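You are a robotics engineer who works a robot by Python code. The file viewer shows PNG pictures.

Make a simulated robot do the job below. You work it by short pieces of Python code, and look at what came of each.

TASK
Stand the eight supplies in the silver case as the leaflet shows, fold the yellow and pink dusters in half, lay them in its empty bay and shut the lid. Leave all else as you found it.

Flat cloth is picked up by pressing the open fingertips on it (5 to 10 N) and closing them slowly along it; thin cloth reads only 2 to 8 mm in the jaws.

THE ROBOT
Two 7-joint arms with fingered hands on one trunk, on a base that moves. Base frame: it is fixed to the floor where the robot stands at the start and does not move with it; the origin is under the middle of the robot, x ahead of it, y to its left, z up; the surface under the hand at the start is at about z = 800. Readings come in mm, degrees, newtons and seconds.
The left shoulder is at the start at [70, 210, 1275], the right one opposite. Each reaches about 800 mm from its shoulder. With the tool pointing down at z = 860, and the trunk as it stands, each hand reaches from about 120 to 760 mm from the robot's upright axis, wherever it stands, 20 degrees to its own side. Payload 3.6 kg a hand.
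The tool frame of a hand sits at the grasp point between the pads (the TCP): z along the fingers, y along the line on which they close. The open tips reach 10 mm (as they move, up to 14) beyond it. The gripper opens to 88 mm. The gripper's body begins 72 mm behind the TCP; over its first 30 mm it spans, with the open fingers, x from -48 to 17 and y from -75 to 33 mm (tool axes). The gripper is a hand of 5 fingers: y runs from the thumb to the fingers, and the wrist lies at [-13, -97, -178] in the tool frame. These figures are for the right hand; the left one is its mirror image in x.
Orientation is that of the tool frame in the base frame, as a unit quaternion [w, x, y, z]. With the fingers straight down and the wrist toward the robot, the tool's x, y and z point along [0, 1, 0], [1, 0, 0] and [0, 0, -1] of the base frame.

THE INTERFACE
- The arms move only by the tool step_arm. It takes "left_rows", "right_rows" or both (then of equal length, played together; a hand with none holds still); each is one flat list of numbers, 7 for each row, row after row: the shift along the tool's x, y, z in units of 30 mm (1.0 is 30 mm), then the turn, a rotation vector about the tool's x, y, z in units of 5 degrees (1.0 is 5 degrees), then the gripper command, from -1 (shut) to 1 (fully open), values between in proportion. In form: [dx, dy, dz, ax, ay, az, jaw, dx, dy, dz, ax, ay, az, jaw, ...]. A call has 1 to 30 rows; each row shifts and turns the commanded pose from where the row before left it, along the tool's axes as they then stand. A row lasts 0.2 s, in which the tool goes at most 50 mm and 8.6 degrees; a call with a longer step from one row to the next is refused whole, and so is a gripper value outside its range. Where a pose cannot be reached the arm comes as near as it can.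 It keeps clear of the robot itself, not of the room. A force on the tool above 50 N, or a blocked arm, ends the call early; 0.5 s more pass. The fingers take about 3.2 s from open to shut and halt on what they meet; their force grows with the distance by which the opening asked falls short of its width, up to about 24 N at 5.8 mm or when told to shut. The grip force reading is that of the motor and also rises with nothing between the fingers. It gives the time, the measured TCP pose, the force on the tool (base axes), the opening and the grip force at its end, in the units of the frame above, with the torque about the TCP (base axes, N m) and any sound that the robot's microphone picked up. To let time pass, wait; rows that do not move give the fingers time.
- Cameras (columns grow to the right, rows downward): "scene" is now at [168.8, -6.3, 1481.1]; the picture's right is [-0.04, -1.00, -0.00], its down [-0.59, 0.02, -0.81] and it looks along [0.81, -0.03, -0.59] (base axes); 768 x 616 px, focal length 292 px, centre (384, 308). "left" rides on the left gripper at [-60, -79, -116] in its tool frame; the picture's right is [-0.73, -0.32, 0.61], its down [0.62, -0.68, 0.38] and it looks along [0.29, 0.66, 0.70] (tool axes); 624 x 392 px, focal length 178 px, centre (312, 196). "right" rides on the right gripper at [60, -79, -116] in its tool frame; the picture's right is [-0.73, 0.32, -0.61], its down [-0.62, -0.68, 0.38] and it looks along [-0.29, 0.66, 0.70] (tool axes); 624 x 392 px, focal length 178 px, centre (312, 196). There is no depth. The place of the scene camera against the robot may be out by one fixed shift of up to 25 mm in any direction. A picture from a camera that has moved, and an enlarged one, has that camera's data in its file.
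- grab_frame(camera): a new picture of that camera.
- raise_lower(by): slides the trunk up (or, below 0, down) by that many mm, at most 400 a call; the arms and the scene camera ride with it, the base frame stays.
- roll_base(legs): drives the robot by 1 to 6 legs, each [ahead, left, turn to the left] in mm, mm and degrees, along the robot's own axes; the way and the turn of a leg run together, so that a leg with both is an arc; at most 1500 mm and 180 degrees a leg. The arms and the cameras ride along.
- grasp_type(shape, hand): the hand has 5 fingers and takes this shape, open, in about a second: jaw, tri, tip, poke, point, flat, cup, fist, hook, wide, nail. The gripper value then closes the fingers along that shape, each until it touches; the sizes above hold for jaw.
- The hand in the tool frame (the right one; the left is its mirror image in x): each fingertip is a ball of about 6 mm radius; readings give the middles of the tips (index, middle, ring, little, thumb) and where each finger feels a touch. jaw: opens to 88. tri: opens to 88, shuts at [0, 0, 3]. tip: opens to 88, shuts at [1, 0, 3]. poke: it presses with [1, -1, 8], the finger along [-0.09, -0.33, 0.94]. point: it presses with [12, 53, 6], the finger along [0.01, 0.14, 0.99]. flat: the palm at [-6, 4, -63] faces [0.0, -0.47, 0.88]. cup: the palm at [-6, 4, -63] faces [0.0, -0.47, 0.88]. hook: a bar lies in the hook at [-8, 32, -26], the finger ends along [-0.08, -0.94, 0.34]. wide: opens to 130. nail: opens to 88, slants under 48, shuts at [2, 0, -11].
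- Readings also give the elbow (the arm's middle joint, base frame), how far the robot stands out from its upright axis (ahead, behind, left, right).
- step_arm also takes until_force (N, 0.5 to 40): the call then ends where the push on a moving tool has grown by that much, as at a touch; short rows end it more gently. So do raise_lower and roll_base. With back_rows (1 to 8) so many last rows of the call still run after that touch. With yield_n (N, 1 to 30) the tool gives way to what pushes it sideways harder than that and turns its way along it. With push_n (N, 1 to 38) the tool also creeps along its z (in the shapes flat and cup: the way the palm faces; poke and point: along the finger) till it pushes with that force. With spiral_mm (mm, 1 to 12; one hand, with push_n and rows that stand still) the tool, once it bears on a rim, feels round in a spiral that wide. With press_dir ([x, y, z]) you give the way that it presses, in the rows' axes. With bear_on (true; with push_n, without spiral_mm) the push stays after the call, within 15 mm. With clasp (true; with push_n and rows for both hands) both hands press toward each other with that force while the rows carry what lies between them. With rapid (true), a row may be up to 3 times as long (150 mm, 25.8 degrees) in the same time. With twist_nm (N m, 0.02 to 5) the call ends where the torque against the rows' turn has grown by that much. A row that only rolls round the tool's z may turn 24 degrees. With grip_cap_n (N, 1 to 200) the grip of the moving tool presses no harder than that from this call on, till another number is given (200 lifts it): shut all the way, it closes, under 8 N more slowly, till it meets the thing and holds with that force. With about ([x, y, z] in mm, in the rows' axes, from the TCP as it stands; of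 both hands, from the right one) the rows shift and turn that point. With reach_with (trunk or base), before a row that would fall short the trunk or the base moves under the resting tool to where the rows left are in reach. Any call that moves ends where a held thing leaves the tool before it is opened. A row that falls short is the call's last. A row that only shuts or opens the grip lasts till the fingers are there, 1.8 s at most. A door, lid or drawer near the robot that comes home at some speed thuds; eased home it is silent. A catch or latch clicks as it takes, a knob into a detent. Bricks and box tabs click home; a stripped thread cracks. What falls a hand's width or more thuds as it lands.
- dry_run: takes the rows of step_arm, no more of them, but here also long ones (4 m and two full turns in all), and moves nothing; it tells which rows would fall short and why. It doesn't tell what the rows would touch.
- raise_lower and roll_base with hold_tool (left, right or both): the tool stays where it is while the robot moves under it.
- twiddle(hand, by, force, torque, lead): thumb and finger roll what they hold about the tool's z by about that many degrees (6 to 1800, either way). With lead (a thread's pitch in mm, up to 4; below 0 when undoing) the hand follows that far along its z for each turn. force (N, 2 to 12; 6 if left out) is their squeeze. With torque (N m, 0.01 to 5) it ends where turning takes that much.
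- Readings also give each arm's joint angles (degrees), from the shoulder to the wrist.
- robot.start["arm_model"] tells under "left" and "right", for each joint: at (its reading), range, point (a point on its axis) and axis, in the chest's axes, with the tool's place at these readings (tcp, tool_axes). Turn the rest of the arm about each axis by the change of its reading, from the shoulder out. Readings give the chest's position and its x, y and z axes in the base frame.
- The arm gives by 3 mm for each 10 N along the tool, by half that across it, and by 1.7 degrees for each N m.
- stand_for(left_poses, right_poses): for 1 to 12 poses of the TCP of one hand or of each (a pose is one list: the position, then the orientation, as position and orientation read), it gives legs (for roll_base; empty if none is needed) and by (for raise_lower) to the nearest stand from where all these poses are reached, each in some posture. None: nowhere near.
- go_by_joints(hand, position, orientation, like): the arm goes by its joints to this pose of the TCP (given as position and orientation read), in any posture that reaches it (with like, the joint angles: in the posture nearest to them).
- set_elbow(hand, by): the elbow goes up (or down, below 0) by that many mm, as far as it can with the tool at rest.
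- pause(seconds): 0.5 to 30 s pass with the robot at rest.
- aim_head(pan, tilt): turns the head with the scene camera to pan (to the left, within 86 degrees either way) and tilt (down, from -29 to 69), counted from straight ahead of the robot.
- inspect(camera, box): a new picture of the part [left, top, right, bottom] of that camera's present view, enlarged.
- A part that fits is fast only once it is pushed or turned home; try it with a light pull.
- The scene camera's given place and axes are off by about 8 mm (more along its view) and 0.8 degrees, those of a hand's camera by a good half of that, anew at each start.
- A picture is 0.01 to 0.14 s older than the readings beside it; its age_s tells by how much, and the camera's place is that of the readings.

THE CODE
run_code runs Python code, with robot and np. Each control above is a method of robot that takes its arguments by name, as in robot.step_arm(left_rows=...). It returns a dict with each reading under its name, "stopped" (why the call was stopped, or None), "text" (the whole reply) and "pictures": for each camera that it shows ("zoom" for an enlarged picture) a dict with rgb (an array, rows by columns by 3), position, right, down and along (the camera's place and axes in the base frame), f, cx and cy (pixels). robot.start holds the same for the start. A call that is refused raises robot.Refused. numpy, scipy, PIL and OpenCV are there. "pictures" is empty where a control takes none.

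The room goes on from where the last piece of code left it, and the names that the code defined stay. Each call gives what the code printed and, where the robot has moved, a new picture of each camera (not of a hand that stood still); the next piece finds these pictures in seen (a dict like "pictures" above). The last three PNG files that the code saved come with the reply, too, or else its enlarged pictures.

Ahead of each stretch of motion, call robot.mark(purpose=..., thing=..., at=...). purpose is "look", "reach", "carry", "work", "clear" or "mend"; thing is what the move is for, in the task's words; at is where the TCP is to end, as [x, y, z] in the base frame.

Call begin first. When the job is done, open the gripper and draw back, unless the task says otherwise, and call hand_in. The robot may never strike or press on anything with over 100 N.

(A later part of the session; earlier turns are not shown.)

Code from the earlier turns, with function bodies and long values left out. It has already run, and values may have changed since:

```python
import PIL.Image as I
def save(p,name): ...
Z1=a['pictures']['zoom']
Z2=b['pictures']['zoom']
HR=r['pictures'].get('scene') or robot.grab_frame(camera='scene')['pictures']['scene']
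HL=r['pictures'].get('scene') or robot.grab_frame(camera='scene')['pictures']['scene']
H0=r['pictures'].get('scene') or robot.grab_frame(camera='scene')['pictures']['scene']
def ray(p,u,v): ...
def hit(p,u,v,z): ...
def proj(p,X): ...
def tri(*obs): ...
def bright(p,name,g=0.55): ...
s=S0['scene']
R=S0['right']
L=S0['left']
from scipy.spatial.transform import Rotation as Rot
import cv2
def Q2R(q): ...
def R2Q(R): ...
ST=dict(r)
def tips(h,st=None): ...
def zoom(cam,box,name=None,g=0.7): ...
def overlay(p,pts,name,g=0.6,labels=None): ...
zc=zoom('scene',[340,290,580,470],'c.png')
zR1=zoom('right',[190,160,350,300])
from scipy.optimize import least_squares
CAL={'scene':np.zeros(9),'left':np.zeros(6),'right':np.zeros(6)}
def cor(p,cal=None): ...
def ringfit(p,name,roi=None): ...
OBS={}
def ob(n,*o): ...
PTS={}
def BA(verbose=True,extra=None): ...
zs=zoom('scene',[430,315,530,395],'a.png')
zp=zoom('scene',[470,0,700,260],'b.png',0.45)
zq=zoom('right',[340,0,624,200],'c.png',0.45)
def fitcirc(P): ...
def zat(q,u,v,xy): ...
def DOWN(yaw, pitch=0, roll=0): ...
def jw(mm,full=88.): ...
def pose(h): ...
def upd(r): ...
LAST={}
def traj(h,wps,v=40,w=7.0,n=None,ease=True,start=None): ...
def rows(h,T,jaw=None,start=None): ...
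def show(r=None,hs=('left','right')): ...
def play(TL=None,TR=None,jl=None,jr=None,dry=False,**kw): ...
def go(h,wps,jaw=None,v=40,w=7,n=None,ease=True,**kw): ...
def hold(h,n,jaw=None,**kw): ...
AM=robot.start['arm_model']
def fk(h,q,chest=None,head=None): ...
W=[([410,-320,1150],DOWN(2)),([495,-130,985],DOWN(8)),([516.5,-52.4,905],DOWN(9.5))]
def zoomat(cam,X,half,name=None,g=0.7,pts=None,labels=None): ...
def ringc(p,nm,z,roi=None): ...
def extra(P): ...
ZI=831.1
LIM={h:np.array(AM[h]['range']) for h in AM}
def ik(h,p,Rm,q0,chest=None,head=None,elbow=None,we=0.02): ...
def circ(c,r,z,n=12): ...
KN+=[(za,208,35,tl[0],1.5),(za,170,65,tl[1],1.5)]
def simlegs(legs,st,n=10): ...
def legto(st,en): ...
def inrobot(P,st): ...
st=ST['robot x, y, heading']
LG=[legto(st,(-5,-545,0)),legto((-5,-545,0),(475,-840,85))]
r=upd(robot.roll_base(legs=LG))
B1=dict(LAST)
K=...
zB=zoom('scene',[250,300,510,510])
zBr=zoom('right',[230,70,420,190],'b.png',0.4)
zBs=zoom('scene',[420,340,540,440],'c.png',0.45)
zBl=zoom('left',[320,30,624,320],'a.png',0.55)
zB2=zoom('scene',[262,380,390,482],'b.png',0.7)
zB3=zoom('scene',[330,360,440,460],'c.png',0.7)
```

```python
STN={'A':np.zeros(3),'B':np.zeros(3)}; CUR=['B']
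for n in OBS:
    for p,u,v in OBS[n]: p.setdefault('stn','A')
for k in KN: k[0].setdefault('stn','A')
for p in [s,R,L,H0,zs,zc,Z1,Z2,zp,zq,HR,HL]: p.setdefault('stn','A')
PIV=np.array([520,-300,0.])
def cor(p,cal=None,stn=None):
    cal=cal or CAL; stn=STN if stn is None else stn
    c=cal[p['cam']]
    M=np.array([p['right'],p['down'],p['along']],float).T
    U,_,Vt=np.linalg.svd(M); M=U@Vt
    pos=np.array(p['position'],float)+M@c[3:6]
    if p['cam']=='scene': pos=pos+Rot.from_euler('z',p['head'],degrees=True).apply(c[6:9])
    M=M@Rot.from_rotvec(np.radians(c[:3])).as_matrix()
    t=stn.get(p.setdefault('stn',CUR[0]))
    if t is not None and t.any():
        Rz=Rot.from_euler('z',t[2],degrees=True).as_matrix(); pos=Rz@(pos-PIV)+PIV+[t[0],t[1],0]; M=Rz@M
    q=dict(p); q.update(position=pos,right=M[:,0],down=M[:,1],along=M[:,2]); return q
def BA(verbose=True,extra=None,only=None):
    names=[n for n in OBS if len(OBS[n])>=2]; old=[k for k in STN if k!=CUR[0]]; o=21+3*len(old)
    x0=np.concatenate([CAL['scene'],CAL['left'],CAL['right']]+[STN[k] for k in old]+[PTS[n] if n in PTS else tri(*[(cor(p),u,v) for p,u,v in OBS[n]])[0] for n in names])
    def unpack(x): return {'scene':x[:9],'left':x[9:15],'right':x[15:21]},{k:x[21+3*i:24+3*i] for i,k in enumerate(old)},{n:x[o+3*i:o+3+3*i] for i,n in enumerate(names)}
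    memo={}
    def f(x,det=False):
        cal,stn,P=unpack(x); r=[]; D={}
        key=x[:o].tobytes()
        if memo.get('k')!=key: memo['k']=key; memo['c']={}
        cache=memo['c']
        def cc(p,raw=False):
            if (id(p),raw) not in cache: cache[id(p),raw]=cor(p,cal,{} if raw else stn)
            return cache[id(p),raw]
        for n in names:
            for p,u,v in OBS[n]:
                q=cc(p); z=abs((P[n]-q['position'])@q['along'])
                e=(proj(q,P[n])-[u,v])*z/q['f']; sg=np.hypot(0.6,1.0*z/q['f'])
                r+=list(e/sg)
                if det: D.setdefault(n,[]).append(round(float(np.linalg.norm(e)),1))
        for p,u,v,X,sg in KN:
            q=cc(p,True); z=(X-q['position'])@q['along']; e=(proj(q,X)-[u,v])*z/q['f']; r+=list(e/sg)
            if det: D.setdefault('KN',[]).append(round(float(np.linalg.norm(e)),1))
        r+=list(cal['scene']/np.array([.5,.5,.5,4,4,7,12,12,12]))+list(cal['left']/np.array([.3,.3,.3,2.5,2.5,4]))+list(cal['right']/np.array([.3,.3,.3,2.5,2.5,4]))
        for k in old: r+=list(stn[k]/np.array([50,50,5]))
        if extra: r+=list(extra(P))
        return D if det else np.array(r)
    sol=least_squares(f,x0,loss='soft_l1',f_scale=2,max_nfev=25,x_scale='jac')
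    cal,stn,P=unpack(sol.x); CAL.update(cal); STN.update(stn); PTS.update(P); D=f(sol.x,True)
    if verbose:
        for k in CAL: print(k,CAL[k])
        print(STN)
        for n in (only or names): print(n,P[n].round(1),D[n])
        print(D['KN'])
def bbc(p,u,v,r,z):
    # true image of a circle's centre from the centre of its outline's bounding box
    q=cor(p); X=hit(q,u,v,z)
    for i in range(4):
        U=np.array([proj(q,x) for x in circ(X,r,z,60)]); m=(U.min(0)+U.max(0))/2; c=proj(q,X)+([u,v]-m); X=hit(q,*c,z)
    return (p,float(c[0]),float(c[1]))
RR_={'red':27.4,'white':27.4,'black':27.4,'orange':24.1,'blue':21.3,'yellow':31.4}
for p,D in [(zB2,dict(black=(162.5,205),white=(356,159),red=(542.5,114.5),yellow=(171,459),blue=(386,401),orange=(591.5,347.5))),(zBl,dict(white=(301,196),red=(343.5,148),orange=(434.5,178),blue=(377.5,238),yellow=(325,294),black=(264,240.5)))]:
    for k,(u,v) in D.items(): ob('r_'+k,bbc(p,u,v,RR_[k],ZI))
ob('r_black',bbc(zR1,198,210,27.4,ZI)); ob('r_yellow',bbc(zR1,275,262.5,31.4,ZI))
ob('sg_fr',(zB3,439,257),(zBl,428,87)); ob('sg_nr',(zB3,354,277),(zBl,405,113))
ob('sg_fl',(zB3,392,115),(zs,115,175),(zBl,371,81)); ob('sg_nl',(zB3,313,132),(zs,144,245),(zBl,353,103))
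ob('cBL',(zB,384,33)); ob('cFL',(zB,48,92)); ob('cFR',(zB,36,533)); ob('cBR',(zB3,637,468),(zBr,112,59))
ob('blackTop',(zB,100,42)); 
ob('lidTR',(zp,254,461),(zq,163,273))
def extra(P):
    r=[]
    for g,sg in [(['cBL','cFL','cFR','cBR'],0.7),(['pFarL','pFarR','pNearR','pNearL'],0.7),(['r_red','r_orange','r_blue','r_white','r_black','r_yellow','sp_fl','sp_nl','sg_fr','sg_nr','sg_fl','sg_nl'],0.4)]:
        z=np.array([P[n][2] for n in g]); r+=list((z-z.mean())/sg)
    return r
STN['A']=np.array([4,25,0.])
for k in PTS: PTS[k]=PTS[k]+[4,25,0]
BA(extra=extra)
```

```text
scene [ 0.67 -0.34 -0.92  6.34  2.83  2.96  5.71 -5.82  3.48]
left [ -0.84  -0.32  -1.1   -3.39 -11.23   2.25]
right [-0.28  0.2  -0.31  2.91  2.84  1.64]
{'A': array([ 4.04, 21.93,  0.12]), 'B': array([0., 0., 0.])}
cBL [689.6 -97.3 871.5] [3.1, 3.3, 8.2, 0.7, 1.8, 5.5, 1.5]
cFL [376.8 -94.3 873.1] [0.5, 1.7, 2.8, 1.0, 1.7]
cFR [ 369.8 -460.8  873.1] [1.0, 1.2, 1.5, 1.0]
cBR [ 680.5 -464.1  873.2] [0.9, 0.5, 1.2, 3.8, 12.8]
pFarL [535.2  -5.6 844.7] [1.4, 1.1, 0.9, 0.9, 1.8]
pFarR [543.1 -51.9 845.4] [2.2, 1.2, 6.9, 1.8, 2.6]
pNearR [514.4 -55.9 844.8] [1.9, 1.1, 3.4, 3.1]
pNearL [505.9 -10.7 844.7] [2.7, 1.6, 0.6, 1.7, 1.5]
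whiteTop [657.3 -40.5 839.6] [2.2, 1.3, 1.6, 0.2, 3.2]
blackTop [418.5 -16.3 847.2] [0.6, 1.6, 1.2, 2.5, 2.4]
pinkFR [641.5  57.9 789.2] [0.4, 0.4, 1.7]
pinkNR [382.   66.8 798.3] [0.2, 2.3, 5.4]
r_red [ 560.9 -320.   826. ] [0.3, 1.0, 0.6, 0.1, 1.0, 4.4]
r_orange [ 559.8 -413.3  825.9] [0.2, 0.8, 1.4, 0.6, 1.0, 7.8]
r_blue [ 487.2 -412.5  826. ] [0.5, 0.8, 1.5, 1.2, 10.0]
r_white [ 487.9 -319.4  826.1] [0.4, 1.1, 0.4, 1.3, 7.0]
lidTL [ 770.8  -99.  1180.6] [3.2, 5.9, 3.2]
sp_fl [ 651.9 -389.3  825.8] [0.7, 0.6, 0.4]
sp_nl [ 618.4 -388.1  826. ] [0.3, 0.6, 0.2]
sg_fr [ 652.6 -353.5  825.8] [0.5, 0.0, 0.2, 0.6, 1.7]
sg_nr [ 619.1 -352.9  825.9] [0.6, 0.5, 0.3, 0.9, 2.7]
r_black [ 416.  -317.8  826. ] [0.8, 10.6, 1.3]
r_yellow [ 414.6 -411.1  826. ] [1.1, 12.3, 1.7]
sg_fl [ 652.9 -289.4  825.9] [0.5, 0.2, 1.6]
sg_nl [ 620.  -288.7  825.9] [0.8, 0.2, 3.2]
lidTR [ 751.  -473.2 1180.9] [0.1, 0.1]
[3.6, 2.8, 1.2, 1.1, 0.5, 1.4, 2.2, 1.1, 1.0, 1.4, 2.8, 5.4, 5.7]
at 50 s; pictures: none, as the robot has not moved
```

```python
for h,ps in [('left',[zBl,B1['left']]),('right',[zBr,B1['right']])]:
    p0,R0=pose(h)
    for p in ps: print(h,R0.T@(np.array(p['position'])-p0),R0.T@p['right'],R0.T@p['along'],p['f'],p['cx'],p['cy'],p['age_s'])
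C=np.array(ST['chest axes']).T
for p in [zB,B1['scene']]: print(C.T@(p['position']-np.array(ST['chest position'])),C.T@p['along'],C.T@p['right'])
print(H0['position']-np.array([2.3,-1.5,1275.3]),H0['along'],H0['right'])
CAL.update({'scene':np.array([0.71,-0.18,-0.71,2.97,2.51,-0.41,9.23,-8.64,0.84]),'left':np.array([0.03,0.04,-0.2,-0.29,-5.6,2.01]),'right':np.array([-0.12,0.27,-0.29,2.85,2.46,-2.38])})
for k in ['red','white','black','orange','blue','yellow']:
    print(k,[hit(cor(p),u,v,831.1)[:2].round(1) for p,u,v in OBS['r_'+k] if p['stn']=='B'])
for k in ['sg_fr','sg_nr','sg_fl','sg_nl']: print(k,[hit(cor(p),u,v,831.1)[:2].round(1) for p,u,v in OBS[k] if p['stn']=='B'])
print('cBR',hit(cor(zB3),637,468,875.4),hit(cor(zBr),112,59,875.4))
print([ (k,[p['stn'] for p,u,v in OBS[k]]) for k in ['cBL','whiteTop','r_red']])
```

```text
left [ -59.67  -78.79 -116.2 ] [-0.73 -0.32  0.61] [0.29 0.66 0.69] 240.4 202.3 224.4 0.041
left [-100.95  349.03   20.89] [ 0.29 -0.74  0.6 ] [-0.64  0.32  0.7 ] 177.9 312.0 196.0 0.023
right [  59.94  -77.88 -116.21] [-0.73  0.32 -0.61] [-0.29  0.66  0.69] 581.0 269.5 411.6 0.051
right [216.33 248.86 -89.25] [-0.16 -0.78 -0.61] [-0.58 -0.42  0.7 ] 177.9 312.0 196.0 0.034
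[154.08 -22.13 188.76] [ 0.69 -0.15 -0.71] [-0.21 -0.98 -0.  ]
[770.41 393.32 190.24] [-0.09 -0.7  -0.71] [-0.99  0.13 -0.  ]
[154.5 -22.3 188.4] [ 0.69 -0.15 -0.71] [-0.21 -0.98 -0.  ]
red [array([ 561.5, -319.1]), array([ 554.3, -337. ])]
white [array([ 489.2, -317.8]), array([ 481. , -335.4])]
black [array([ 417.1, -316.4]), array([ 410.5, -336.3])]
orange [array([ 560.1, -411.9]), array([ 552. , -429.9])]
blue [array([ 487.6, -410.4]), array([ 479.8, -429.2])]
yellow [array([ 415.2, -408.7]), array([ 407.2, -426.9])]
sg_fr [array([ 652.7, -353.5]), array([ 644.5, -368.9])]
sg_nr [array([ 619.6, -352.6]), array([ 611.1, -368.6])]
sg_fl [array([ 652.9, -289.7]), array([ 646.3, -307. ])]
sg_nl [array([ 620.4, -288.6]), array([ 613.5, -307.4])]
cBR [ 683.8  -462.87  875.4 ] [ 674.57 -480.6   875.4 ]
[('cBL', ['A', 'A', 'A', 'A', 'A', 'A', 'B']), ('whiteTop', ['A', 'A', 'A', 'A', 'A']), ('r_red', ['A', 'A', 'A', 'A', 'B', 'B'])]
at 50 s; pictures: none, as the robot has not moved
```

```python
def cor(p,cal=None,stn=None):
    cal=cal or CAL; stn=STN if stn is None else stn
    c=cal[p['cam']]
    M=np.array([p['right'],p['down'],p['along']],float).T
    U,_,Vt=np.linalg.svd(M); M=U@Vt
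    pos=np.array(p['position'],float)+M@c[3:6]
    if p['cam']=='scene': pos=pos+c[6:9]
    M=M@Rot.from_rotvec(np.radians(c[:3])).as_matrix()
    t=stn.get(p.setdefault('stn',CUR[0]))
    if t is not None and t.any():
        Rz=Rot.from_euler('z',t[2],degrees=True).as_matrix(); pos=Rz@(pos-PIV)+PIV+[t[0],t[1],0]; M=Rz@M
    q=dict(p); q.update(position=pos,right=M[:,0],down=M[:,1],along=M[:,2]); return q
STN['A']=np.array([0,4,0.]); PTS.clear()
BA(extra=extra)
```

```text
scene [  0.8   -0.18  -0.78  -2.16   3.55   3.09   5.64 -13.28   3.37]
left [ 0.03  0.05 -0.15 -0.4  -5.92  1.3 ]
right [-0.14  0.23 -0.29  3.34  2.26 -2.72]
{'A': array([-0.72,  2.78,  0.11]), 'B': array([0., 0., 0.])}
cBL [ 681.4 -116.4  875.7] [1.1, 0.8, 2.2, 0.5, 0.9, 0.9, 1.5]
cFL [ 371.5 -112.2  877.3] [1.7, 2.6, 2.7, 1.1, 1.5]
cFR [ 363.9 -477.   877.1] [0.3, 0.8, 0.7, 0.7]
cBR [ 675.  -481.6  876.6] [1.6, 0.2, 1.0, 0.9, 0.1]
pFarL [526.7 -24.5 853. ] [0.8, 0.8, 1.3, 1.2, 0.0]
pFarR [534.3 -70.3 853.8] [1.2, 0.9, 6.4, 1.6, 0.6]
pNearR [506.  -74.6 853.4] [1.1, 0.8, 2.9, 0.6]
pNearL [497.8 -29.3 853. ] [1.0, 1.1, 1.1, 1.1, 0.1]
whiteTop [644.3 -61.  850.9] [0.5, 1.4, 0.6, 1.1, 0.1]
blackTop [412.4 -34.7 853.4] [1.4, 1.2, 0.4, 0.3, 0.9]
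pinkFR [630.6  36.8 800.6] [0.9, 0.5, 1.3]
pinkNR [377.5  48.6 803.3] [1.1, 1.0, 7.9]
r_red [ 554.  -337.6  831.7] [0.1, 0.3, 1.1, 0.4, 0.3, 0.4]
r_orange [ 552.6 -429.9  831.6] [0.2, 0.2, 1.2, 0.2, 0.2, 0.5]
r_blue [ 480.3 -428.7  831.7] [0.1, 0.2, 1.1, 0.2, 1.0]
r_white [ 481.4 -336.5  831.8] [0.5, 0.4, 0.3, 0.3, 0.7]
lidTL [ 747.3 -118.5 1186.3] [2.3, 1.2, 0.6]
sp_fl [ 644.3 -406.6  831.7] [0.6, 0.5, 0.3]
sp_nl [ 611.  -405.3  831.8] [0.4, 0.6, 0.3]
sg_fr [ 644.7 -370.9  831.7] [0.5, 0.4, 0.3, 0.8, 1.8]
sg_nr [ 611.5 -370.3  831.8] [0.4, 0.4, 0.2, 0.6, 1.5]
r_black [ 410.1 -335.2  831.7] [0.4, 1.4, 0.7]
r_yellow [ 408.1 -427.2  831.8] [0.2, 0.7, 1.5]
sg_fl [ 645.5 -307.8  831.7] [0.3, 0.2, 0.9]
sg_nl [ 613.  -306.9  831.7] [0.3, 0.2, 1.5]
lidTR [ 738.5 -487.6 1186.2] [0.6, 1.1]
[2.1, 1.2, 0.8, 1.0, 0.9, 1.2, 1.5, 1.3, 0.6, 0.3, 1.9, 0.7, 1.5]
at 50 s; pictures: none, as the robot has not moved
```

```python
def zavg(cam,box,name=None,g=0.45,n=8):
    ps=[zoom(cam,box) for i in range(n)]; p=ps[0]; p['rgb']=np.mean([np.asarray(x['rgb'],float) for x in ps],0)
    if name: bright(p,name,g)
    return p
zBr2=zavg('right',[270,85,400,175],'a.png',0.4)
zBr3=zavg('right',[200,40,520,392],'b.png',0.4)
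zBs2=zavg('scene',[380,170,680,470],'c.png',0.45)
q=cor(zBr)
print('orange',hit(q,256,200,855),hit(q,198,268,800)); print('red',hit(q,394,139,853)); print('tape',hit(q,385,244,853)); print('green',hit(q,452,211,853),hit(q,473,218,853))
print('leaf corner',hit(q,341,118,800))
q=cor(zBs); print('blue',hit(q,402,181,855),hit(q,369,260,800),'orange base',hit(q,158,525,800),'table corner',hit(q,643,531,800),hit(q,402,130,800))
```

```text
orange [ 736.93 -433.33  855.  ] [ 738.99 -430.02  800.  ]
red [ 752.03 -251.68  853.  ]
tape [ 794.8 -356.3  853. ]
green [ 815.26 -244.97  853.  ] [ 831.59 -219.7   853.  ]
leaf corner [ 707.95 -171.49  800.  ]
blue [ 876.51 -360.89  855.  ] [ 875.07 -362.67  800.  ] orange base [ 742.97 -442.44  800.  ] table corner [ 916.72 -493.95  800.  ] [ 921.97 -307.5   800.  ]
at 50 s; pictures: a.png, b.png, c.png
```

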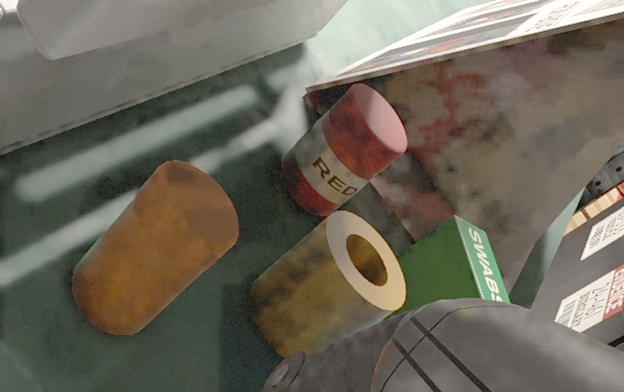

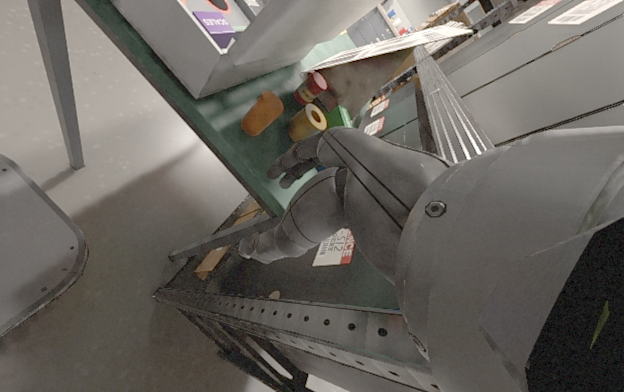

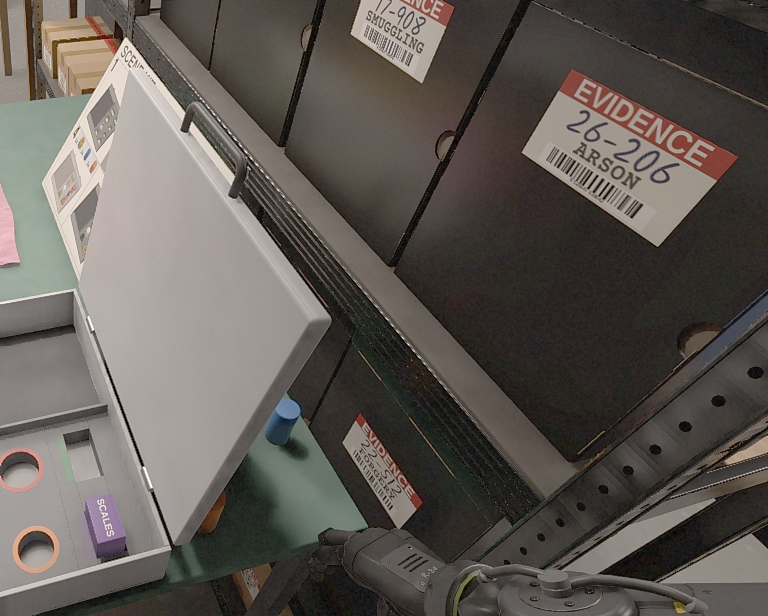

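```python
def jac(h,q,chest=None,head=None):
    m=AM[h]; T=np.eye(4); pts=[];axs=[]
    for i in range(7):
        p=np.array(m['point'][i]); ax=np.array(m['axis'][i]); ax/=np.linalg.norm(ax)
        pts.append(T[:3,:3]@p+T[:3,3]); axs.append(T[:3,:3]@ax)
        Rm=Rot.from_rotvec(ax*np.radians(q[i]-m['at'][i])).as_matrix(); A=np.eye(4);A[:3,:3]=Rm;A[:3,3]=p-Rm@p; T=T@A
    tcp=T[:3,:3]@np.array(m['tcp'])+T[:3,3]; Rt=T[:3,:3]@np.array(m['tool_axes']).T
    c=np.array(ST['chest position'] if chest is None else chest,float)
    C=np.array(ST['chest axes']).T if head is None else Rot.from_euler('z',head,degrees=True).as_matrix()
    P=np.array(pts)@C.T+c; A=np.array(axs)@C.T; t=C@tcp+c
    U,_,Vt=np.linalg.svd(C@Rt)
    return t,U@Vt,P,np.vstack([np.cross(A,t-P).T,A.T*200])
def follow(h,T,q,chest=None,head=None,k=0.0,Wt=None):
    q=np.array(q,float); out=[]; lo,hi=LIM[h].T; mid=(lo+hi)/2; half=(hi-lo)/2
    for p,Rm in T:
        for it in range(6):
            t,Rt,P,J=jac(h,q,chest,head); e=np.r_[p-t,Rot.from_matrix(Rm@Rt.T).as_rotvec()*200]
            w=np.ones(7) if Wt is None else np.array(Wt,float)
            w=w*np.clip(np.minimum(q-lo,hi-q)/12,0.02,1)
            Jp=(w[:,None]*J.T)@np.linalg.inv((J*w)@J.T+25*np.eye(6)); dq=np.degrees(Jp@e)
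            if it<2: dq+=(np.eye(7)-Jp@J)@(-k*((q-mid)/half)**3*50)
            q=np.clip(q+np.clip(dq,-15,15),lo+1,hi-1)
        t,Rt,P,J=jac(h,q,chest,head); out.append((q.copy(),np.linalg.norm(p-t),P))
    return out
A0=dict(chest=[2.3,-1.5,1275.3],head=0)
segs=[(([320.9,-350,1220.8],DOWN(0)),W,[301,-344,1122]),(([515.3,-51.3,905.2],DOWN(9.5)),[([517,-52.3,843],None),([517,-54,915],None),([535,-130,950],DOWN(7)),([612,-390,945],DOWN(0)),([623.5,-430.4,892],DOWN(-1.3))],[249,-440,1174]),(([623.5,-430.4,892],DOWN(-1.3)),[([622,-434,857],None),([600,-440,950],None),([520,-450,1010],DOWN(0))],[139,-509,1245]),(([522,-451,1010],DOWN(0)),[([400,-380,965],DOWN(8)),([275,-300,885],DOWN(15))],[72,-518,1263])]
for k in (0,0.1,0.3):
    q=robot.start['right_joint angles']
    for st0,w,el in segs:
        o=follow('right',traj('right',w,start=(np.array(st0[0],float),st0[1])),q,k=k,**A0); q=o[-1][0]; print(k,o[-1][2][3].round(0),el,q.round(0))
a=cor(zBs2)
print('beam top front',[hit(a,u,v,z).round(0) for u,v in [(352,308),(470,455)] for z in (960,1000,1040)])
zq2=cor(zBr3); print('post',tri((a,578,465),(zq2,418,50)))
print('tape',tri((cor(zBr2),366,260),(cor(zBr),385,244)))
```

```text
0 [ 271. -331. 1075.] [301, -344, 1122] [ 43.  28. -66. 102.  19. -73.  57.]
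0 [ 243. -427. 1140.] [249, -440, 1174] [ 47.  49. -52.  58.  62. -41.   6.]
0 [ 137. -507. 1227.] [139, -509, 1245] [ 40.  79. -48.  96.  69. -48.  20.]
0 [  77. -518. 1266.] [72, -518, 1263] [ 22.  93. -84. 137. -14. -36.  88.]
0.1 [ 299. -343. 1119.] [301, -344, 1122] [ 55.  31. -82. 102.  25. -69.  68.]
0.1 [ 250. -435. 1165.] [249, -440, 1174] [ 56.  52. -71.  58.  71. -36.  10.]
0.1 [ 139. -509. 1241.] [139, -509, 1245] [ 53.  80. -64.  96.  71. -45.  21.]
0.1 [  75. -518. 1265.] [72, -518, 1263] [ 30.  93. -92. 137. -13. -36.  87.]
0.3 [ 307. -345. 1133.] [301, -344, 1122] [ 58.  31. -87. 102.  26. -68.  71.]
0.3 [ 248. -433. 1159.] [249, -440, 1174] [ 53.  51. -66.  58.  68. -37.   9.]
0.3 [ 138. -508. 1234.] [139, -509, 1245] [ 46.  80. -56.  96.  70. -46.  20.]
0.3 [  78. -518. 1267.] [72, -518, 1263] [ 18.  93. -80. 137. -14. -36.  89.]
beam top front [array([ 958., -314.,  960.]), array([ 924., -343., 1000.]), array([ 889., -373., 1040.]), array([ 955., -508.,  960.]), array([ 920., -522., 1000.]), array([ 886., -536., 1040.])]
post (array([ 832.5, -580.2, 1056.9]), [77.6, 77.6])
tape (array([ 766.2, -665.8, 1003.4]), [0.0, 0.0])
at 50 s; pictures: none, as the robot has not moved
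```

```python
def box(o,ax,ext): return (np.array(o,float),np.array(ax,float),np.array(ext,float))
ey=np.array([0.021,1,0]);ey/=np.linalg.norm(ey); ex=np.array([ey[1],-ey[0],0]); ez=np.array([0,0,1.])
lu=ex*0.207+ez*0.978; ln=ex*0.978-ez*0.207
fu=ex*0.40+ez*0.917; fn=ex*0.917-ez*0.40
OB={'lid':box([675,-488,880],[ln,ey,lu],[14,372,316]),'handle':box([742,-365,1185],[ln,ey,lu],[14,118,36]),
 'wallR':box([364,-478,800],[ex,ey,ez],[312,5,77]),'wallB':box([670,-482,800],[ex,ey,ez],[6,365,77]),'wallF':box([364,-477,800],[ex,ey,ez],[5,365,77]),'wallL':box([371,-117,800],[ex,ey,ez],[312,5,77]),
 'leaf':box([708,-174,800],[fn,ey,fu],[6,420,310]),'beam':box([936,-615,905],[ex,ey,ez],[400,2000,85]),'boxes':box([972,-560,990],[ex,ey,ez],[400,2000,330]),'beam2':box([936,-615,1320],[ex,ey,ez],[400,2000,90]),
 'post':box([934,-622,0],[ex,ey,ez],[50,52,2000]),'table':box([324,-478,760],[ex,ey,ez],[594,1055,40])}
ITEM={'orange':box([723,-452,800],[ex,ey,ez],[34,34,58]),'tape':box([771,-380,800],[ex,ey,ez],[48,48,56]),'red':box([732,-272,800],[ex,ey,ez],[40,40,54]),'blue':box([862,-375,800],[ex,ey,ez],[29,29,58]),'purple':box([612,-455,800],[ex,ey,ez],[30,47,62])}
def sdist(P,b):
    l=(P-b[0])@b[1].T; d=np.maximum(-l,l-b[2]); return np.linalg.norm(np.maximum(d,0),axis=1)+np.minimum(d.max(1),0)
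def handS(h,op):
    t=op/2+6
    S=[('tip',7,t,3,7),('tip',-7,t,3,7),('knk',7,t+13,-21,11),('knk',-7,t+13,-21,11),('fing',5,t/2+18,-50,13),('fing',-10,t/2+18,-50,13),('mcp',0,13,-80,20),('mcp',-30,13,-80,20),('curl',-30,5,-55,18),('palm',-15,-25,-100,33),('palm',-13,-55,-125,38),('flange',-13,-75,-150,45),('wrist',-13,-97,-178,55),('thumb',0,-t/2-28,-55,20),('thumb',0,-t-8,-15,12),('tip',0,-t,3,8),('cam',60,-79,-116,23),('camarm',35,-85,-140,15)]
    A=np.array([x[1:] for x in S],float)
    if h=='left': A[:,0]*=-1
    return [x[0] for x in S],A
def clear(h,T,o,op,obs,held=None):
    nm,A=handS(h,op)
    if held: nm=nm+['held']; A=np.vstack([A,held])
    best={}
    for i,(p,Rm) in enumerate(T):
        P=A[:,:3]@Rm.T+p; rad=A[:,3]; N=list(nm)
        if o is not None:
            J=o[i][2]; fa=[J[3]+(J[5]-J[3])*t for t in (.25,.45,.65,.85)]; ua=[J[1]+(J[3]-J[1])*t for t in (.5,.75)]
            P=np.vstack([P,J[3],fa,ua]); rad=np.r_[rad,75,55,45,42,42,62,62]; N+=['elbow']+['fore']*4+['upper']*2
        for k,b in obs.items():
            d=sdist(P,b)-rad; j=d.argmin()
            if k not in best or d[j]<best[k][0]: best[k]=(round(float(d[j])),N[j],i)
    return dict(sorted(best.items(),key=lambda x:x[1][0]))
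def sim(h,wps,op=50,q=None,start=None,chest=None,head=None,obs=None,held=None,top=4,k=0.1,pr=True):
    T=traj(h,wps,start=start); o=follow(h,T,ST[h+'_joint angles'] if q is None else q,chest,head,k=k)
    c=clear(h,T,o,op,obs or OB,held); err=max(x[1] for x in o)
    if pr: print(' n',len(T),'err %.0f'%err,'q',o[-1][0].round(0),'el',o[-1][2][3].round(0),list(c.items())[:top])
    return o[-1][0],T[-1],err,c
def stance(x,y,th,z=1274.5): return dict(chest=[x,y,z],head=th)
def carried(h,S):
    p,Rm=pose(h); c=np.array(ST['chest position']); Rz=Rot.from_euler('z',S['head']-ST['robot x, y, heading'][2],degrees=True).as_matrix()
    return Rz@(p-c)+S['chest'],Rz@Rm
G=np.array([848.6,-248.6])
for S in [stance(487.6,-824.4,85.5),stance(400,-800,75),stance(380,-820,80)]:
  for rl in (0,15):
    print(S,rl); st0=carried('right',S)
    Rg=DOWN(57,0,rl)
    q,e,_,_=sim('right',[([815,-450,930],DOWN(80,0,rl)),([*G,900],Rg),([*G,843],None)],50,start=st0,**S)
    q,e,_,_=sim('right',[([*G,915],None),([820,-420,925],None),([770,-570,900],DOWN(50,0,rl)),([660,-570,915],DOWN(25,0,rl)),([600,-460,940],DOWN(5,0,rl)),([629,-339,910],DOWN(-1.3,0,rl)),([629,-339,852],None)],24,q=q,start=e,held=[0,0,15,33],**S)
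print(DOWN(0,0,15)[:,2])
```

```text
{'chest': [487.6, -824.4, 1274.5], 'head': 85.5} 0
 n 13 err 0 q [ 51.  42. -74.  73.  28. -56.  77.] el [ 902. -592. 1127.] [('post', (-70, 'elbow', 9)), ('boxes', (-15, 'elbow', 9)), ('lid', (-5, 'cam', 5)), ('table', (32, 'tip', 12))]
 n 25 err 74 q [  88.   -2. -140.   72.   91.  -77.  162.] el [ 698. -467. 1240.] [('post', (-72, 'elbow', 3)), ('lid', (-25, 'cam', 7)), ('boxes', (-14, 'elbow', 2)), ('wallB', (2, 'knk', 24))]
{'chest': [487.6, -824.4, 1274.5], 'head': 85.5} 15
 n 13 err 0 q [ 47.  48. -72.  75.  31. -41.  82.] el [ 923. -619. 1127.] [('post', (-75, 'elbow', 10)), ('boxes', (-8, 'fore', 8)), ('lid', (22, 'cam', 5)), ('beam', (26, 'mcp', 12))]
 n 25 err 83 q [ 10. -22.  -6.  84. -65. -80.  98.] el [ 590. -686. 1001.] [('post', (-73, 'elbow', 1)), ('boxes', (-4, 'fore', 2)), ('lid', (-1, 'cam', 7)), ('wallB', (2, 'knk', 24))]
{'chest': [400, -800, 1274.5], 'head': 75} 0
 n 14 err 0 q [ 54.  34. -72.  58.  34. -47.  59.] el [ 820. -610. 1124.] [('post', (-5, 'elbow', 9)), ('lid', (-2, 'cam', 6)), ('table', (32, 'tip', 13)), ('beam', (43, 'mcp', 13))]
 n 25 err 52 q [  87.    0. -139.   75.   83.  -76.  157.] el [ 681. -489. 1239.] [('lid', (-25, 'cam', 7)), ('post', (-25, 'elbow', 13)), ('wallB', (2, 'knk', 24)), ('table', (4, 'held', 24))]
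{'chest': [400, -800, 1274.5], 'head': 75} 15
 n 14 err 0 q [ 51.  38. -70.  59.  46. -34.  55.] el [ 836. -633. 1121.] [('post', (-4, 'fore', 8)), ('lid', (26, 'cam', 6)), ('beam', (26, 'mcp', 13)), ('table', (31, 'tip', 13))]
 n 25 err 54 q [  9. -22.  -8.  86. -58. -80.  90.] el [ 523. -689. 1000.] [('lid', (-1, 'cam', 7)), ('post', (1, 'elbow', 2)), ('wallB', (2, 'knk', 24)), ('table', (5, 'held', 24))]
{'chest': [380, -820, 1274.5], 'head': 80} 0
 n 14 err 0 q [ 53.  38. -70.  54.  37. -44.  55.] el [ 799. -609. 1128.] [('lid', (-1, 'cam', 6)), ('post', (12, 'elbow', 9)), ('table', (32, 'tip', 13)), ('beam', (43, 'mcp', 13))]
 n 25 err 62 q [  87.    8. -138.   76.   81.  -75.  156.] el [ 676. -494. 1240.] [('lid', (-25, 'cam', 7)), ('wallB', (2, 'knk', 24)), ('table', (4, 'held', 24)), ('wallR', (14, 'held', 17))]
{'chest': [380, -820, 1274.5], 'head': 80} 15
 n 14 err 0 q [ 49.  42. -65.  54.  52. -32.  48.] el [ 813. -630. 1123.] [('post', (9, 'fore', 8)), ('beam', (26, 'mcp', 13)), ('lid', (27, 'cam', 6)), ('table', (31, 'tip', 13))]
 n 25 err 50 q [ 11. -22.   0.  87. -58. -80.  88.] el [ 499. -685. 1002.] [('lid', (-1, 'cam', 7)), ('wallB', (2, 'knk', 24)), ('table', (5, 'held', 24)), ('wallR', (13, 'held', 17))]
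[ 0.    0.26 -0.97]
at 50 s; pictures: none, as the robot has not moved
```

```python
def ikall(h,p,Rm,S,n=14,seed=0):
    rng=np.random.default_rng(seed); out=[]; lo,hi=LIM[h].T
    for i in range(n):
        q=np.array([rng.uniform(0,100),rng.uniform(-10,90),rng.uniform(-130,10),rng.uniform(50,110),rng.uniform(-100,100),rng.uniform(-70,-20),rng.uniform(-60,140)])
        if h=='left': q[4:]=[rng.uniform(-160,-60),rng.uniform(20,70),rng.uniform(-160,-20)]
        o=follow(h,[(np.array(p,float),Rm)]*8,q,S['chest'],S['head'],k=0.15)
        q,e,P=o[-1]; t,Rt,_,_=jac(h,q,S['chest'],S['head'])
        if e<2 and Rot.from_matrix(Rt@Rm.T).magnitude()<0.02: out.append((round(float(np.minimum(q-lo,hi-q).min())),q.round(0),P[3].round(0)))
    return sorted(out,key=lambda x:-x[0])
for S in [stance(487.6,-824.4,85.5),stance(380,-850,80),stance(330,-830,65),stance(330,-830,65,1350),stance(280,-800,55)]:
    print(S)
    for nm,Rm in [('y0r0',DOWN(-1.3,0,0)),('y0r20',DOWN(-1.3,5,20)),('y0r35',DOWN(-1.3,5,35)),('y179',DOWN(178.7,-20,0))]:
        o=ikall('right',[629,-339,852],Rm,S,n=6); print('  ',nm,o[:1])
```

```text
{'chest': [487.6, -824.4, 1274.5], 'head': 85.5}
   y0r0 [(4, array([  87.,   -1., -140.,   72.,   91.,  -77.,  162.]), array([ 698., -467., 1239.]))]
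   y0r20 []
   y0r35 [(4, array([  1., -19., -18.,  87., -68., -77., 120.]), array([ 596., -731.,  988.]))]
   y179 [(33, array([  76.,   27., -111.,   78.,  -84.,   48.,  134.]), array([ 838., -509., 1197.]))]
{'chest': [380, -850, 1274.5], 'head': 80}
   y0r0 [(5, array([  85.,    6., -136.,   65.,   82.,  -76.,  149.]), array([ 663., -523., 1226.]))]
   y0r20 [(3, array([ 15., -19.,  -4.,  79., -60., -78.,  97.]), array([ 513., -702., 1003.]))]
   y0r35 [(11, array([  8., -12., -13.,  85., -57., -70., 112.]), array([ 541., -741.,  983.]))]
   y179 [(23, array([  82.,   23., -124.,   61.,  -58.,   48.,  105.]), array([ 742., -554., 1218.]))]
{'chest': [330, -830, 1274.5], 'head': 65}
   y0r0 [(5, array([  79.,   -6., -131.,   51.,   76.,  -76.,  136.]), array([ 625., -569., 1200.]))]
   y0r20 [(5, array([ 20., -18., -18.,  70., -53., -76.,  98.]), array([ 507., -702., 1012.]))]
   y0r35 [(12, array([ 14.,  -9., -27.,  77., -49., -69., 113.]), array([ 537., -741.,  990.]))]
   y179 [(21, array([  76.,    4., -119.,   37.,  -54.,   60.,   89.]), array([ 667., -587., 1187.]))]
{'chest': [330, -830, 1350], 'head': 65}
   y0r0 [(7, array([ 53., -16., -75.,  13.,  18., -73., 115.]), array([ 544., -598., 1184.]))]
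   y0r20 [(9, array([ 24., -14., -24.,  50., -49., -69., 114.]), array([ 532., -688., 1093.]))]
   y0r35 [(18, array([ 20.,  -5., -37.,  58., -47., -63., 132.]), array([ 561., -723., 1073.]))]
   y179 []
{'chest': [280, -800, 1274.5], 'head': 55}
   y0r0 [(5, array([  75.,   -9., -124.,   47.,   67.,  -76.,  127.]), array([ 596., -590., 1183.]))]
   y0r20 [(7, array([ 22., -16., -26.,  67., -45., -74.,  96.]), array([ 489., -700., 1014.]))]
   y0r35 [(13, array([ 19.,  -4., -38.,  75., -39., -68., 114.]), array([ 529., -741.,  995.]))]
   y179 []
at 50 s; pictures: none, as the robot has not moved
```

```python
zP1=zavg('scene',[520,230,768,500],'a.png',0.4,6)
zP2=zavg('right',[190,250,500,392],'b.png',0.38,6)
def vline(p,name,xy,g=0.4):
    im=(255*(np.asarray(p['rgb'])/255.)**g).astype('uint8').copy(); q=cor(p)
    for (x,y),col in zip(xy,[(0,255,0),(255,0,0),(0,200,255),(255,255,0)]):
        for z in np.arange(0,1500,12.):
            X=np.array([x,y,z])
            if (X-q['position'])@q['along']>20:
                u,v=proj(q,X)
                if abs(u)<3000 and abs(v)<3000: cv2.circle(im,(int(u),int(v)),1,col,-1)
    I.fromarray(im).save(name)
vline(zP1,'a.png',[(934,-570),(934,-622),(984,-622)]); vline(zP2,'b.png',[(934,-570),(934,-622),(984,-622)])
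```

```text
at 50 s; pictures: a.png, b.png
```

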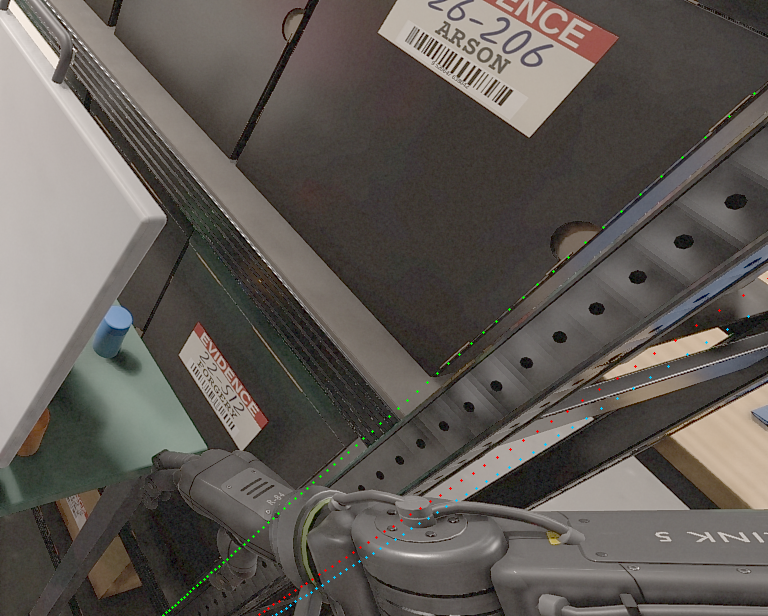

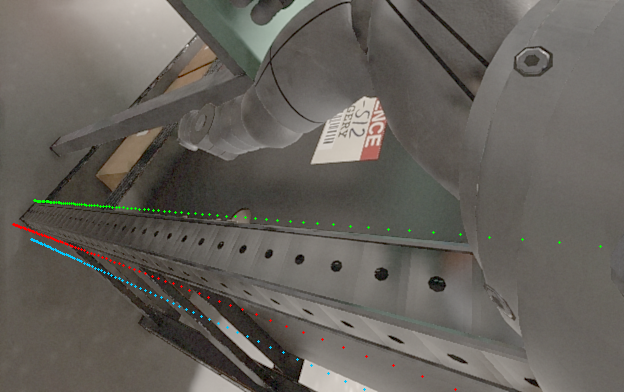

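```python
def clear(h,T,o,op,obs,held=None):
    nm,A=handS(h,op)
    if held: nm=nm+['held']; A=np.vstack([A,held])
    best={}
    for i,(p,Rm) in enumerate(T):
        P=A[:,:3]@Rm.T+p; rad=A[:,3]; N=list(nm)
        if o is not None:
            J=o[i][2]; fa=[J[3]+(J[5]-J[3])*t for t in (.25,.45,.65,.85)]; ua=[J[1]+(J[3]-J[1])*t for t in (.5,.75)]
            P=np.vstack([P,J[3],fa,ua]); rad=np.r_[rad,64,55,45,42,42,60,60]; N+=['elbow']+['fore']*4+['upper']*2
        for k,b in obs.items():
            d=sdist(P,b)-rad; j=d.argmin()
            if k not in best or d[j]<best[k][0]: best[k]=(round(float(d[j])),N[j],i)
    return dict(sorted(best.items(),key=lambda x:x[1][0]))
OB2={k:v for k,v in OB.items() if k!='table'}
ITEM['green']=box([815.3,-245,800],[[.84,-.54,0],[.54,.84,0],[0,0,1]],[60,29,54])
def obs_wo(*ks): return {**OB2,**{k:v for k,v in ITEM.items() if k not in ks}}
JOB=[('green',G,147,-10,-20,78,59,(629,-339),88.7,36),('red',(752,-252),112,0,14,60,41,(554,-337.6),125,28),('tape',(795,-356),95,0,8,68,49,(408,-427),128,32),('blue',(876,-361),75,0,0,48,29,(480,-429),125,24),('orange',(740,-435),115,0,14,52,34,(553,-430),130,25)]
def paths(job):
    nm,xy,yaw,pt,rl,op,wd,hole,yw2,rh=job; Rg=DOWN(yaw,pt,rl); Rp=DOWN(yw2,pt,rl)
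    lane=([815,-470,915],DOWN((yaw+110)/2 if nm!='green' else 125,pt,rl))
    gate=([775,-565,900],DOWN(112,pt/2,max(rl,0)/2+5)); gate2=([670,-560,915],DOWN(125,pt/2,rl/2)); over=([590,-480,935],DOWN(125 if nm!='green' else 110,pt,rl))
    pre=([*xy,905],Rg)
    if nm=='orange': lane=([775,-500,910],Rg)
    return [lane,pre,([*xy,843],None)],[([*xy,912],None),lane,gate,gate2,over,([*hole,895],Rp),([*hole,853],None)],[([*hole,915],None),over,gate2,gate]
def simall(S,jobs=JOB,pr=True):
    st0=carried('right',S); q=ST['right_joint angles']; e=st0; gone=[]
    for j in jobs:
        a,b,c=paths(j); gone.append(j[0]); ob_=obs_wo(*gone)
        if pr: print(j[0])
        if j is jobs[0]: a=[([775,-565,900],DOWN(112,0,5))]+a
        q,e,_,_=sim('right',a,j[5],q=q,start=e,obs=ob_,top=3,**S)
        q,e,_,_=sim('right',b,j[6]-4,q=q,start=e,obs=ob_,held=[0,0,17,j[9]],top=4,**S)
        q,e,_,_=sim('right',c,j[6]+6,q=q,start=e,obs=ob_,top=3,**S)
for S in [stance(375,-790,70)]:
    print(S,carried('right',S)[0]); simall(S)
```

```text
{'chest': [375, -790, 1274.5], 'head': 70} [ 750.07 -636.86  884.3 ]
green
 n 18 err 2 q [  63.   13.  -57.    7.   94.  -52. -110.] el [ 732. -550. 1153.] [('lid', (-28, 'fore', 17)), ('red', (8, 'knk', 17)), ('post', (19, 'fore', 12))]
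 n 25 err 1206 q [ 169.  146.  145.    3.   72.  -80. -171.] el [ 734. -877. 1012.] [('lid', (-40, 'fore', 0)), ('wallB', (2, 'held', 22)), ('wallR', (6, 'held', 18)), ('tape', (11, 'held', 5))]
 n 14 err 852 q [ 169.  146.  141.    3.   91.  -80. -171.] el [ 732. -878. 1011.] [('lid', (15, 'knk', 10)), ('purple', (24, 'tip', 0)), ('wallB', (29, 'tip', 0))]
red
 n 12 err 832 q [ 169.  146.  116.    3.  137.  -80. -171.] el [ 722. -885. 1009.] [('post', (-10, 'wrist', 2)), ('lid', (10, 'cam', 9)), ('leaf', (16, 'knk', 10))]
 n 23 err 822 q [ 169.  146.  104.    3.  163.  -80. -171.] el [ 719. -890. 1009.] [('post', (-18, 'wrist', 8)), ('lid', (-12, 'wrist', 17)), ('wallR', (13, 'held', 16)), ('tape', (14, 'held', 4))]
 n 13 err 732 q [ 169.  146.  111.    3.  163.  -80. -171.] el [ 721. -887. 1009.] [('lid', (-11, 'wrist', 5)), ('post', (23, 'wrist', 12)), ('wallR', (43, 'tip', 7))]
tape
 n 10 err 678 q [ 169.  146.  111.    3.  163.  -80. -153.] el [ 721. -887. 1009.] [('post', (4, 'wrist', 2)), ('lid', (16, 'cam', 6)), ('blue', (29, 'curl', 9))]
 n 22 err 695 q [ 169.  146.  108.    3.  163.  -80. -171.] el [ 720. -888. 1009.] [('wallF', (-2, 'knk', 21)), ('wallR', (8, 'thumb', 21)), ('post', (8, 'wrist', 6)), ('lid', (15, 'cam', 2))]
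 n 14 err 699 q [ 169.  146.  112.    3.  163.  -80. -171.] el [ 721. -887. 1009.] [('wallF', (1, 'knk', 0)), ('wallR', (5, 'thumb', 0)), ('lid', (17, 'wrist', 7))]
blue
 n 11 err 673 q [ 169.  146.  117.    3.  163.  -80. -142.] el [ 723. -885. 1009.] [('beam', (13, 'mcp', 8)), ('lid', (31, 'cam', 5)), ('post', (33, 'wrist', 0))]
 n 21 err 676 q [ 169.  146.  111.    3.  163.  -80. -171.] el [ 721. -887. 1009.] [('wallR', (13, 'thumb', 19)), ('beam', (13, 'mcp', 0)), ('lid', (25, 'mcp', 11)), ('post', (42, 'wrist', 8))]
 n 13 err 665 q [ 169.  146.  114.    3.  163.  -80. -171.] el [ 722. -886. 1009.] [('wallR', (9, 'thumb', 0)), ('lid', (26, 'mcp', 8)), ('post', (44, 'wrist', 12))]
orange
 n 8 err 617 q [ 169.  146.  107.    3.  163.  -80. -165.] el [ 720. -889. 1009.] [('lid', (10, 'knk', 4)), ('post', (14, 'wrist', 2)), ('wallB', (31, 'knk', 7))]
 n 17 err 647 q [ 169.  146.  105.    3.  163.  -80. -171.] el [ 719. -890. 1009.] [('lid', (-8, 'wrist', 16)), ('wallR', (14, 'held', 13)), ('post', (14, 'wrist', 4)), ('purple', (26, 'thumb', 16))]
 n 11 err 651 q [ 169.  146.  111.    3.  163.  -80. -171.] el [ 721. -887. 1009.] [('lid', (-9, 'wrist', 3)), ('wallR', (12, 'thumb', 0)), ('post', (23, 'wrist', 10))]
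at 50 s; pictures: none, as the robot has not moved
```

```python
import time
def rodr(a,t):
    c,s_=np.cos(t),np.sin(t); x,y,z=a; C=1-c
    return np.array([[c+x*x*C,x*y*C-z*s_,x*z*C+y*s_],[y*x*C+z*s_,c+y*y*C,y*z*C-x*s_],[z*x*C-y*s_,z*y*C+x*s_,c+z*z*C]])
MD={}
for h in AM:
    ax=np.array(AM[h]['axis'],float); ax/=np.linalg.norm(ax,axis=1)[:,None]; U,_,Vt=np.linalg.svd(np.array(AM[h]['tool_axes']).T)
    MD[h]=(np.array(AM[h]['point'],float),ax,np.array(AM[h]['at']),np.array(AM[h]['tcp'],float),U@Vt)
def jac(h,q,chest=None,head=None):
    pt,ax,at,tcp,Rt=MD[h]
    t=np.array(ST['chest position'] if chest is None else chest,float)
    M=rodr((0,0,1),np.radians(ST['robot x, y, heading'][2] if head is None else head)); P=np.empty((7,3));A=np.empty((7,3)); d=np.radians(q-at)
    for i in range(7):
        P[i]=M@pt[i]+t; A[i]=M@ax[i]; M=M@rodr(ax[i],d[i]); t=P[i]-M@pt[i]
    X=M@tcp+t; D=X-P
    J=np.empty((6,7)); J[0]=A[:,1]*D[:,2]-A[:,2]*D[:,1]; J[1]=A[:,2]*D[:,0]-A[:,0]*D[:,2]; J[2]=A[:,0]*D[:,1]-A[:,1]*D[:,0]; J[3:]=A.T*200
    return X,M@Rt,P,J
I6=np.eye(6);I7=np.eye(7)
def follow(h,T,q,chest=None,head=None,k=0.1,Wt=None):
    q=np.array(q,float); out=[]; lo,hi=LIM[h].T; mid=(lo+hi)/2; half=(hi-lo)/2; lo2=lo+1; lo2[3]=20
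    for p,Rm in T:
        for it in range(5):
            t,Rt,P,J=jac(h,q,chest,head); E=Rm@Rt.T; e=np.r_[p-t,100*(E[2,1]-E[1,2]),100*(E[0,2]-E[2,0]),100*(E[1,0]-E[0,1])]
            w=np.clip(np.minimum(q-lo2+1,hi-q)/12,0.05,1)
            Jp=(w[:,None]*J.T)@np.linalg.inv((J*w)@J.T+(25+0.5*e@e/20)*I6); dq=np.degrees(Jp@e)
            if it<2: dq+=(I7-Jp@J)@(-k*((q-mid)/half)**3*50)
            m=np.abs(dq).max(); q=np.clip(q+dq*min(1,12/(m+1e-9)),lo2,hi-1)
        t,Rt,P,J=jac(h,q,chest,head); out.append((q.copy(),np.linalg.norm(p-t)+100*np.linalg.norm(Rm-Rt)/1.41,P))
    return out
def evalg(S,yaw,pt,rl,pr=False):
    j=('green',G,yaw,pt,rl,78,59,(629,-339),88.7,36); a,b,c=paths(j); ob_=obs_wo('green'); ob_.pop('wallB');ob_.pop('wallR');ob_.pop('purple')
    st0=carried('right',S)
    q,e,e1,c1=sim('right',[([775,-565,900],DOWN(112,0,5))]+a,78,start=st0,obs=ob_,pr=pr,**S)
    q,e,e2,c2=sim('right',b,55,q=q,start=e,obs=ob_,held=[0,0,17,33],pr=pr,**S)
    return min(min(v[0] for k,v in c1.items() if k not in ITEM),min(v[0] for k,v in c2.items() if k not in ITEM)),round(e1),round(e2),list(c1.items())[:2],list(c2.items())[:2]
t0=time.time(); res=[]
for sx,sy in [(600,-790),(630,-790),(630,-830),(660,-830),(660,-870)]:
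  for z in (1275,1200,1130):
    for pt,rl in [(-10,-20),(-15,-8)]:
        th=75; c=np.array([sx,sy])-rodr((0,0,1),np.radians(th))[:2,:2]@[67.6,-208.9]
        print((sx,sy,z,pt,rl),evalg(stance(c[0],c[1],th,z),147,pt,rl))
print(time.time()-t0)
```

```text
(600, -790, 1275, -10, -20) (-23, 0, 9, [('red', (8, 'knk', 16)), ('lid', (10, 'fore', 16))], [('lid', (-23, 'fore', 22)), ('tape', (14, 'held', 5))])
(600, -790, 1275, -15, -8) (-48, 117, 100, [('lid', (-48, 'fore', 16)), ('red', (10, 'knk', 16))], [('lid', (-45, 'fore', 1)), ('post', (13, 'fore', 5))])
(600, -790, 1200, -10, -20) (-31, 0, 85, [('red', (8, 'knk', 17)), ('beam', (21, 'wrist', 17))], [('lid', (-31, 'fore', 24)), ('post', (12, 'elbow', 17))])
(600, -790, 1200, -15, -8) (-14, 209, 198, [('post', (6, 'fore', 9)), ('red', (10, 'knk', 16))], [('lid', (-14, 'fore', 20)), ('tape', (13, 'held', 5))])
(600, -790, 1130, -10, -20) (-28, 98, 143, [('red', (8, 'knk', 18)), ('beam', (21, 'wrist', 18))], [('lid', (-28, 'fore', 24)), ('tape', (14, 'held', 5))])
(600, -790, 1130, -15, -8) (-36, 146, 137, [('red', (10, 'knk', 17)), ('beam', (24, 'wrist', 17))], [('lid', (-36, 'fore', 22)), ('tape', (13, 'held', 5))])
(630, -790, 1275, -10, -20) (-41, 0, 20, [('post', (-11, 'fore', 11)), ('red', (8, 'knk', 16))], [('lid', (-41, 'fore', 22)), ('post', (-9, 'fore', 4))])
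(630, -790, 1275, -15, -8) (-45, 70, 66, [('lid', (-20, 'fore', 15)), ('post', (-12, 'fore', 10))], [('lid', (-45, 'fore', 21)), ('post', (-11, 'fore', 5))])
(630, -790, 1200, -10, -20) (-46, 0, 100, [('post', (-8, 'fore', 11)), ('red', (8, 'knk', 16))], [('lid', (-46, 'fore', 24)), ('post', (-13, 'fore', 4))])
(630, -790, 1200, -15, -8) (-51, 0, 69, [('post', (-11, 'fore', 10)), ('red', (10, 'knk', 16))], [('lid', (-51, 'fore', 21)), ('post', (-19, 'fore', 5))])
(630, -790, 1130, -10, -20) (-11, 93, 186, [('post', (-11, 'elbow', 14)), ('red', (8, 'knk', 18))], [('lid', (-1, 'fore', 21)), ('post', (4, 'elbow', 3))])
(630, -790, 1130, -15, -8) (-42, 136, 126, [('red', (10, 'knk', 17)), ('post', (13, 'elbow', 12))], [('lid', (-42, 'fore', 23)), ('post', (8, 'elbow', 4))])
(630, -830, 1275, -10, -20) (-24, 97, 96, [('lid', (-24, 'fore', 15)), ('post', (-1, 'fore', 11))], [('lid', (-23, 'fore', 0)), ('post', (4, 'fore', 4))])
(630, -830, 1275, -15, -8) (-45, 129, 128, [('lid', (-45, 'fore', 15)), ('post', (-1, 'fore', 9))], [('lid', (-45, 'fore', 0)), ('post', (1, 'fore', 5))])
(630, -830, 1200, -10, -20) (-20, 0, 35, [('post', (-3, 'fore', 12)), ('red', (8, 'knk', 17))], [('lid', (-20, 'fore', 23)), ('post', (-3, 'fore', 4))])
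(630, -830, 1200, -15, -8) (-38, 110, 98, [('lid', (-30, 'fore', 14)), ('post', (-6, 'fore', 10))], [('lid', (-38, 'fore', 22)), ('post', (-6, 'fore', 5))])
(630, -830, 1130, -10, -20) (-18, 0, 67, [('post', (-3, 'fore', 13)), ('red', (8, 'knk', 18))], [('lid', (-18, 'fore', 24)), ('post', (-8, 'fore', 4))])
(630, -830, 1130, -15, -8) (-39, 41, 34, [('post', (-13, 'fore', 11)), ('lid', (1, 'fore', 17))], [('lid', (-39, 'fore', 23)), ('post', (-15, 'fore', 5))])
(660, -830, 1275, -10, -20) (-25, 30, 6, [('post', (-22, 'fore', 11)), ('red', (8, 'knk', 16))], [('lid', (-25, 'fore', 22)), ('post', (-18, 'fore', 4))])
(660, -830, 1275, -15, -8) (-38, 108, 111, [('lid', (-25, 'fore', 16)), ('post', (-22, 'fore', 10))], [('lid', (-38, 'fore', 21)), ('post', (-20, 'fore', 5))])
(660, -830, 1200, -10, -20) (-30, 0, 46, [('post', (-25, 'fore', 12)), ('red', (8, 'knk', 17))], [('lid', (-30, 'fore', 23)), ('post', (-25, 'fore', 4))])
(660, -830, 1200, -15, -8) (-46, 46, 37, [('post', (-28, 'fore', 10)), ('lid', (6, 'fore', 16))], [('lid', (-46, 'fore', 21)), ('post', (-28, 'fore', 5))])
(660, -830, 1130, -10, -20) (-29, 32, 77, [('post', (-27, 'fore', 13)), ('red', (8, 'knk', 18))], [('post', (-29, 'fore', 4)), ('lid', (-27, 'fore', 24))])
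(660, -830, 1130, -15, -8) (-47, 38, 45, [('post', (-34, 'fore', 11)), ('red', (10, 'knk', 17))], [('lid', (-47, 'fore', 23)), ('post', (-35, 'fore', 5))])
(660, -870, 1275, -10, -20) (-12, 136, 121, [('lid', (-11, 'fore', 15)), ('post', (-6, 'fore', 11))], [('lid', (-12, 'fore', 1)), ('post', (0, 'fore', 5))])
(660, -870, 1275, -15, -8) (-26, 143, 143, [('lid', (-25, 'fore', 13)), ('post', (-8, 'fore', 9))], [('lid', (-26, 'fore', 2)), ('post', (-3, 'fore', 6))])
(660, -870, 1200, -10, -20) (-12, 47, 59, [('post', (-12, 'fore', 12)), ('red', (8, 'knk', 17))], [('post', (-9, 'fore', 4)), ('lid', (-6, 'fore', 24))])
(660, -870, 1200, -15, -8) (-28, 125, 125, [('lid', (-23, 'fore', 13)), ('post', (-15, 'fore', 10))], [('lid', (-28, 'fore', 23)), ('post', (-12, 'fore', 5))])
(660, -870, 1130, -10, -20) (-14, 7, 13, [('post', (-13, 'fore', 14)), ('red', (8, 'knk', 19))], [('post', (-14, 'fore', 4)), ('lid', (-10, 'fore', 24))])
(660, -870, 1130, -15, -8) (-31, 112, 112, [('lid', (-18, 'fore', 15)), ('post', (-18, 'fore', 12))], [('lid', (-31, 'fore', 23)), ('post', (-18, 'fore', 5))])
1.2083306312561035
at 50 s; pictures: none, as the robot has not moved
```

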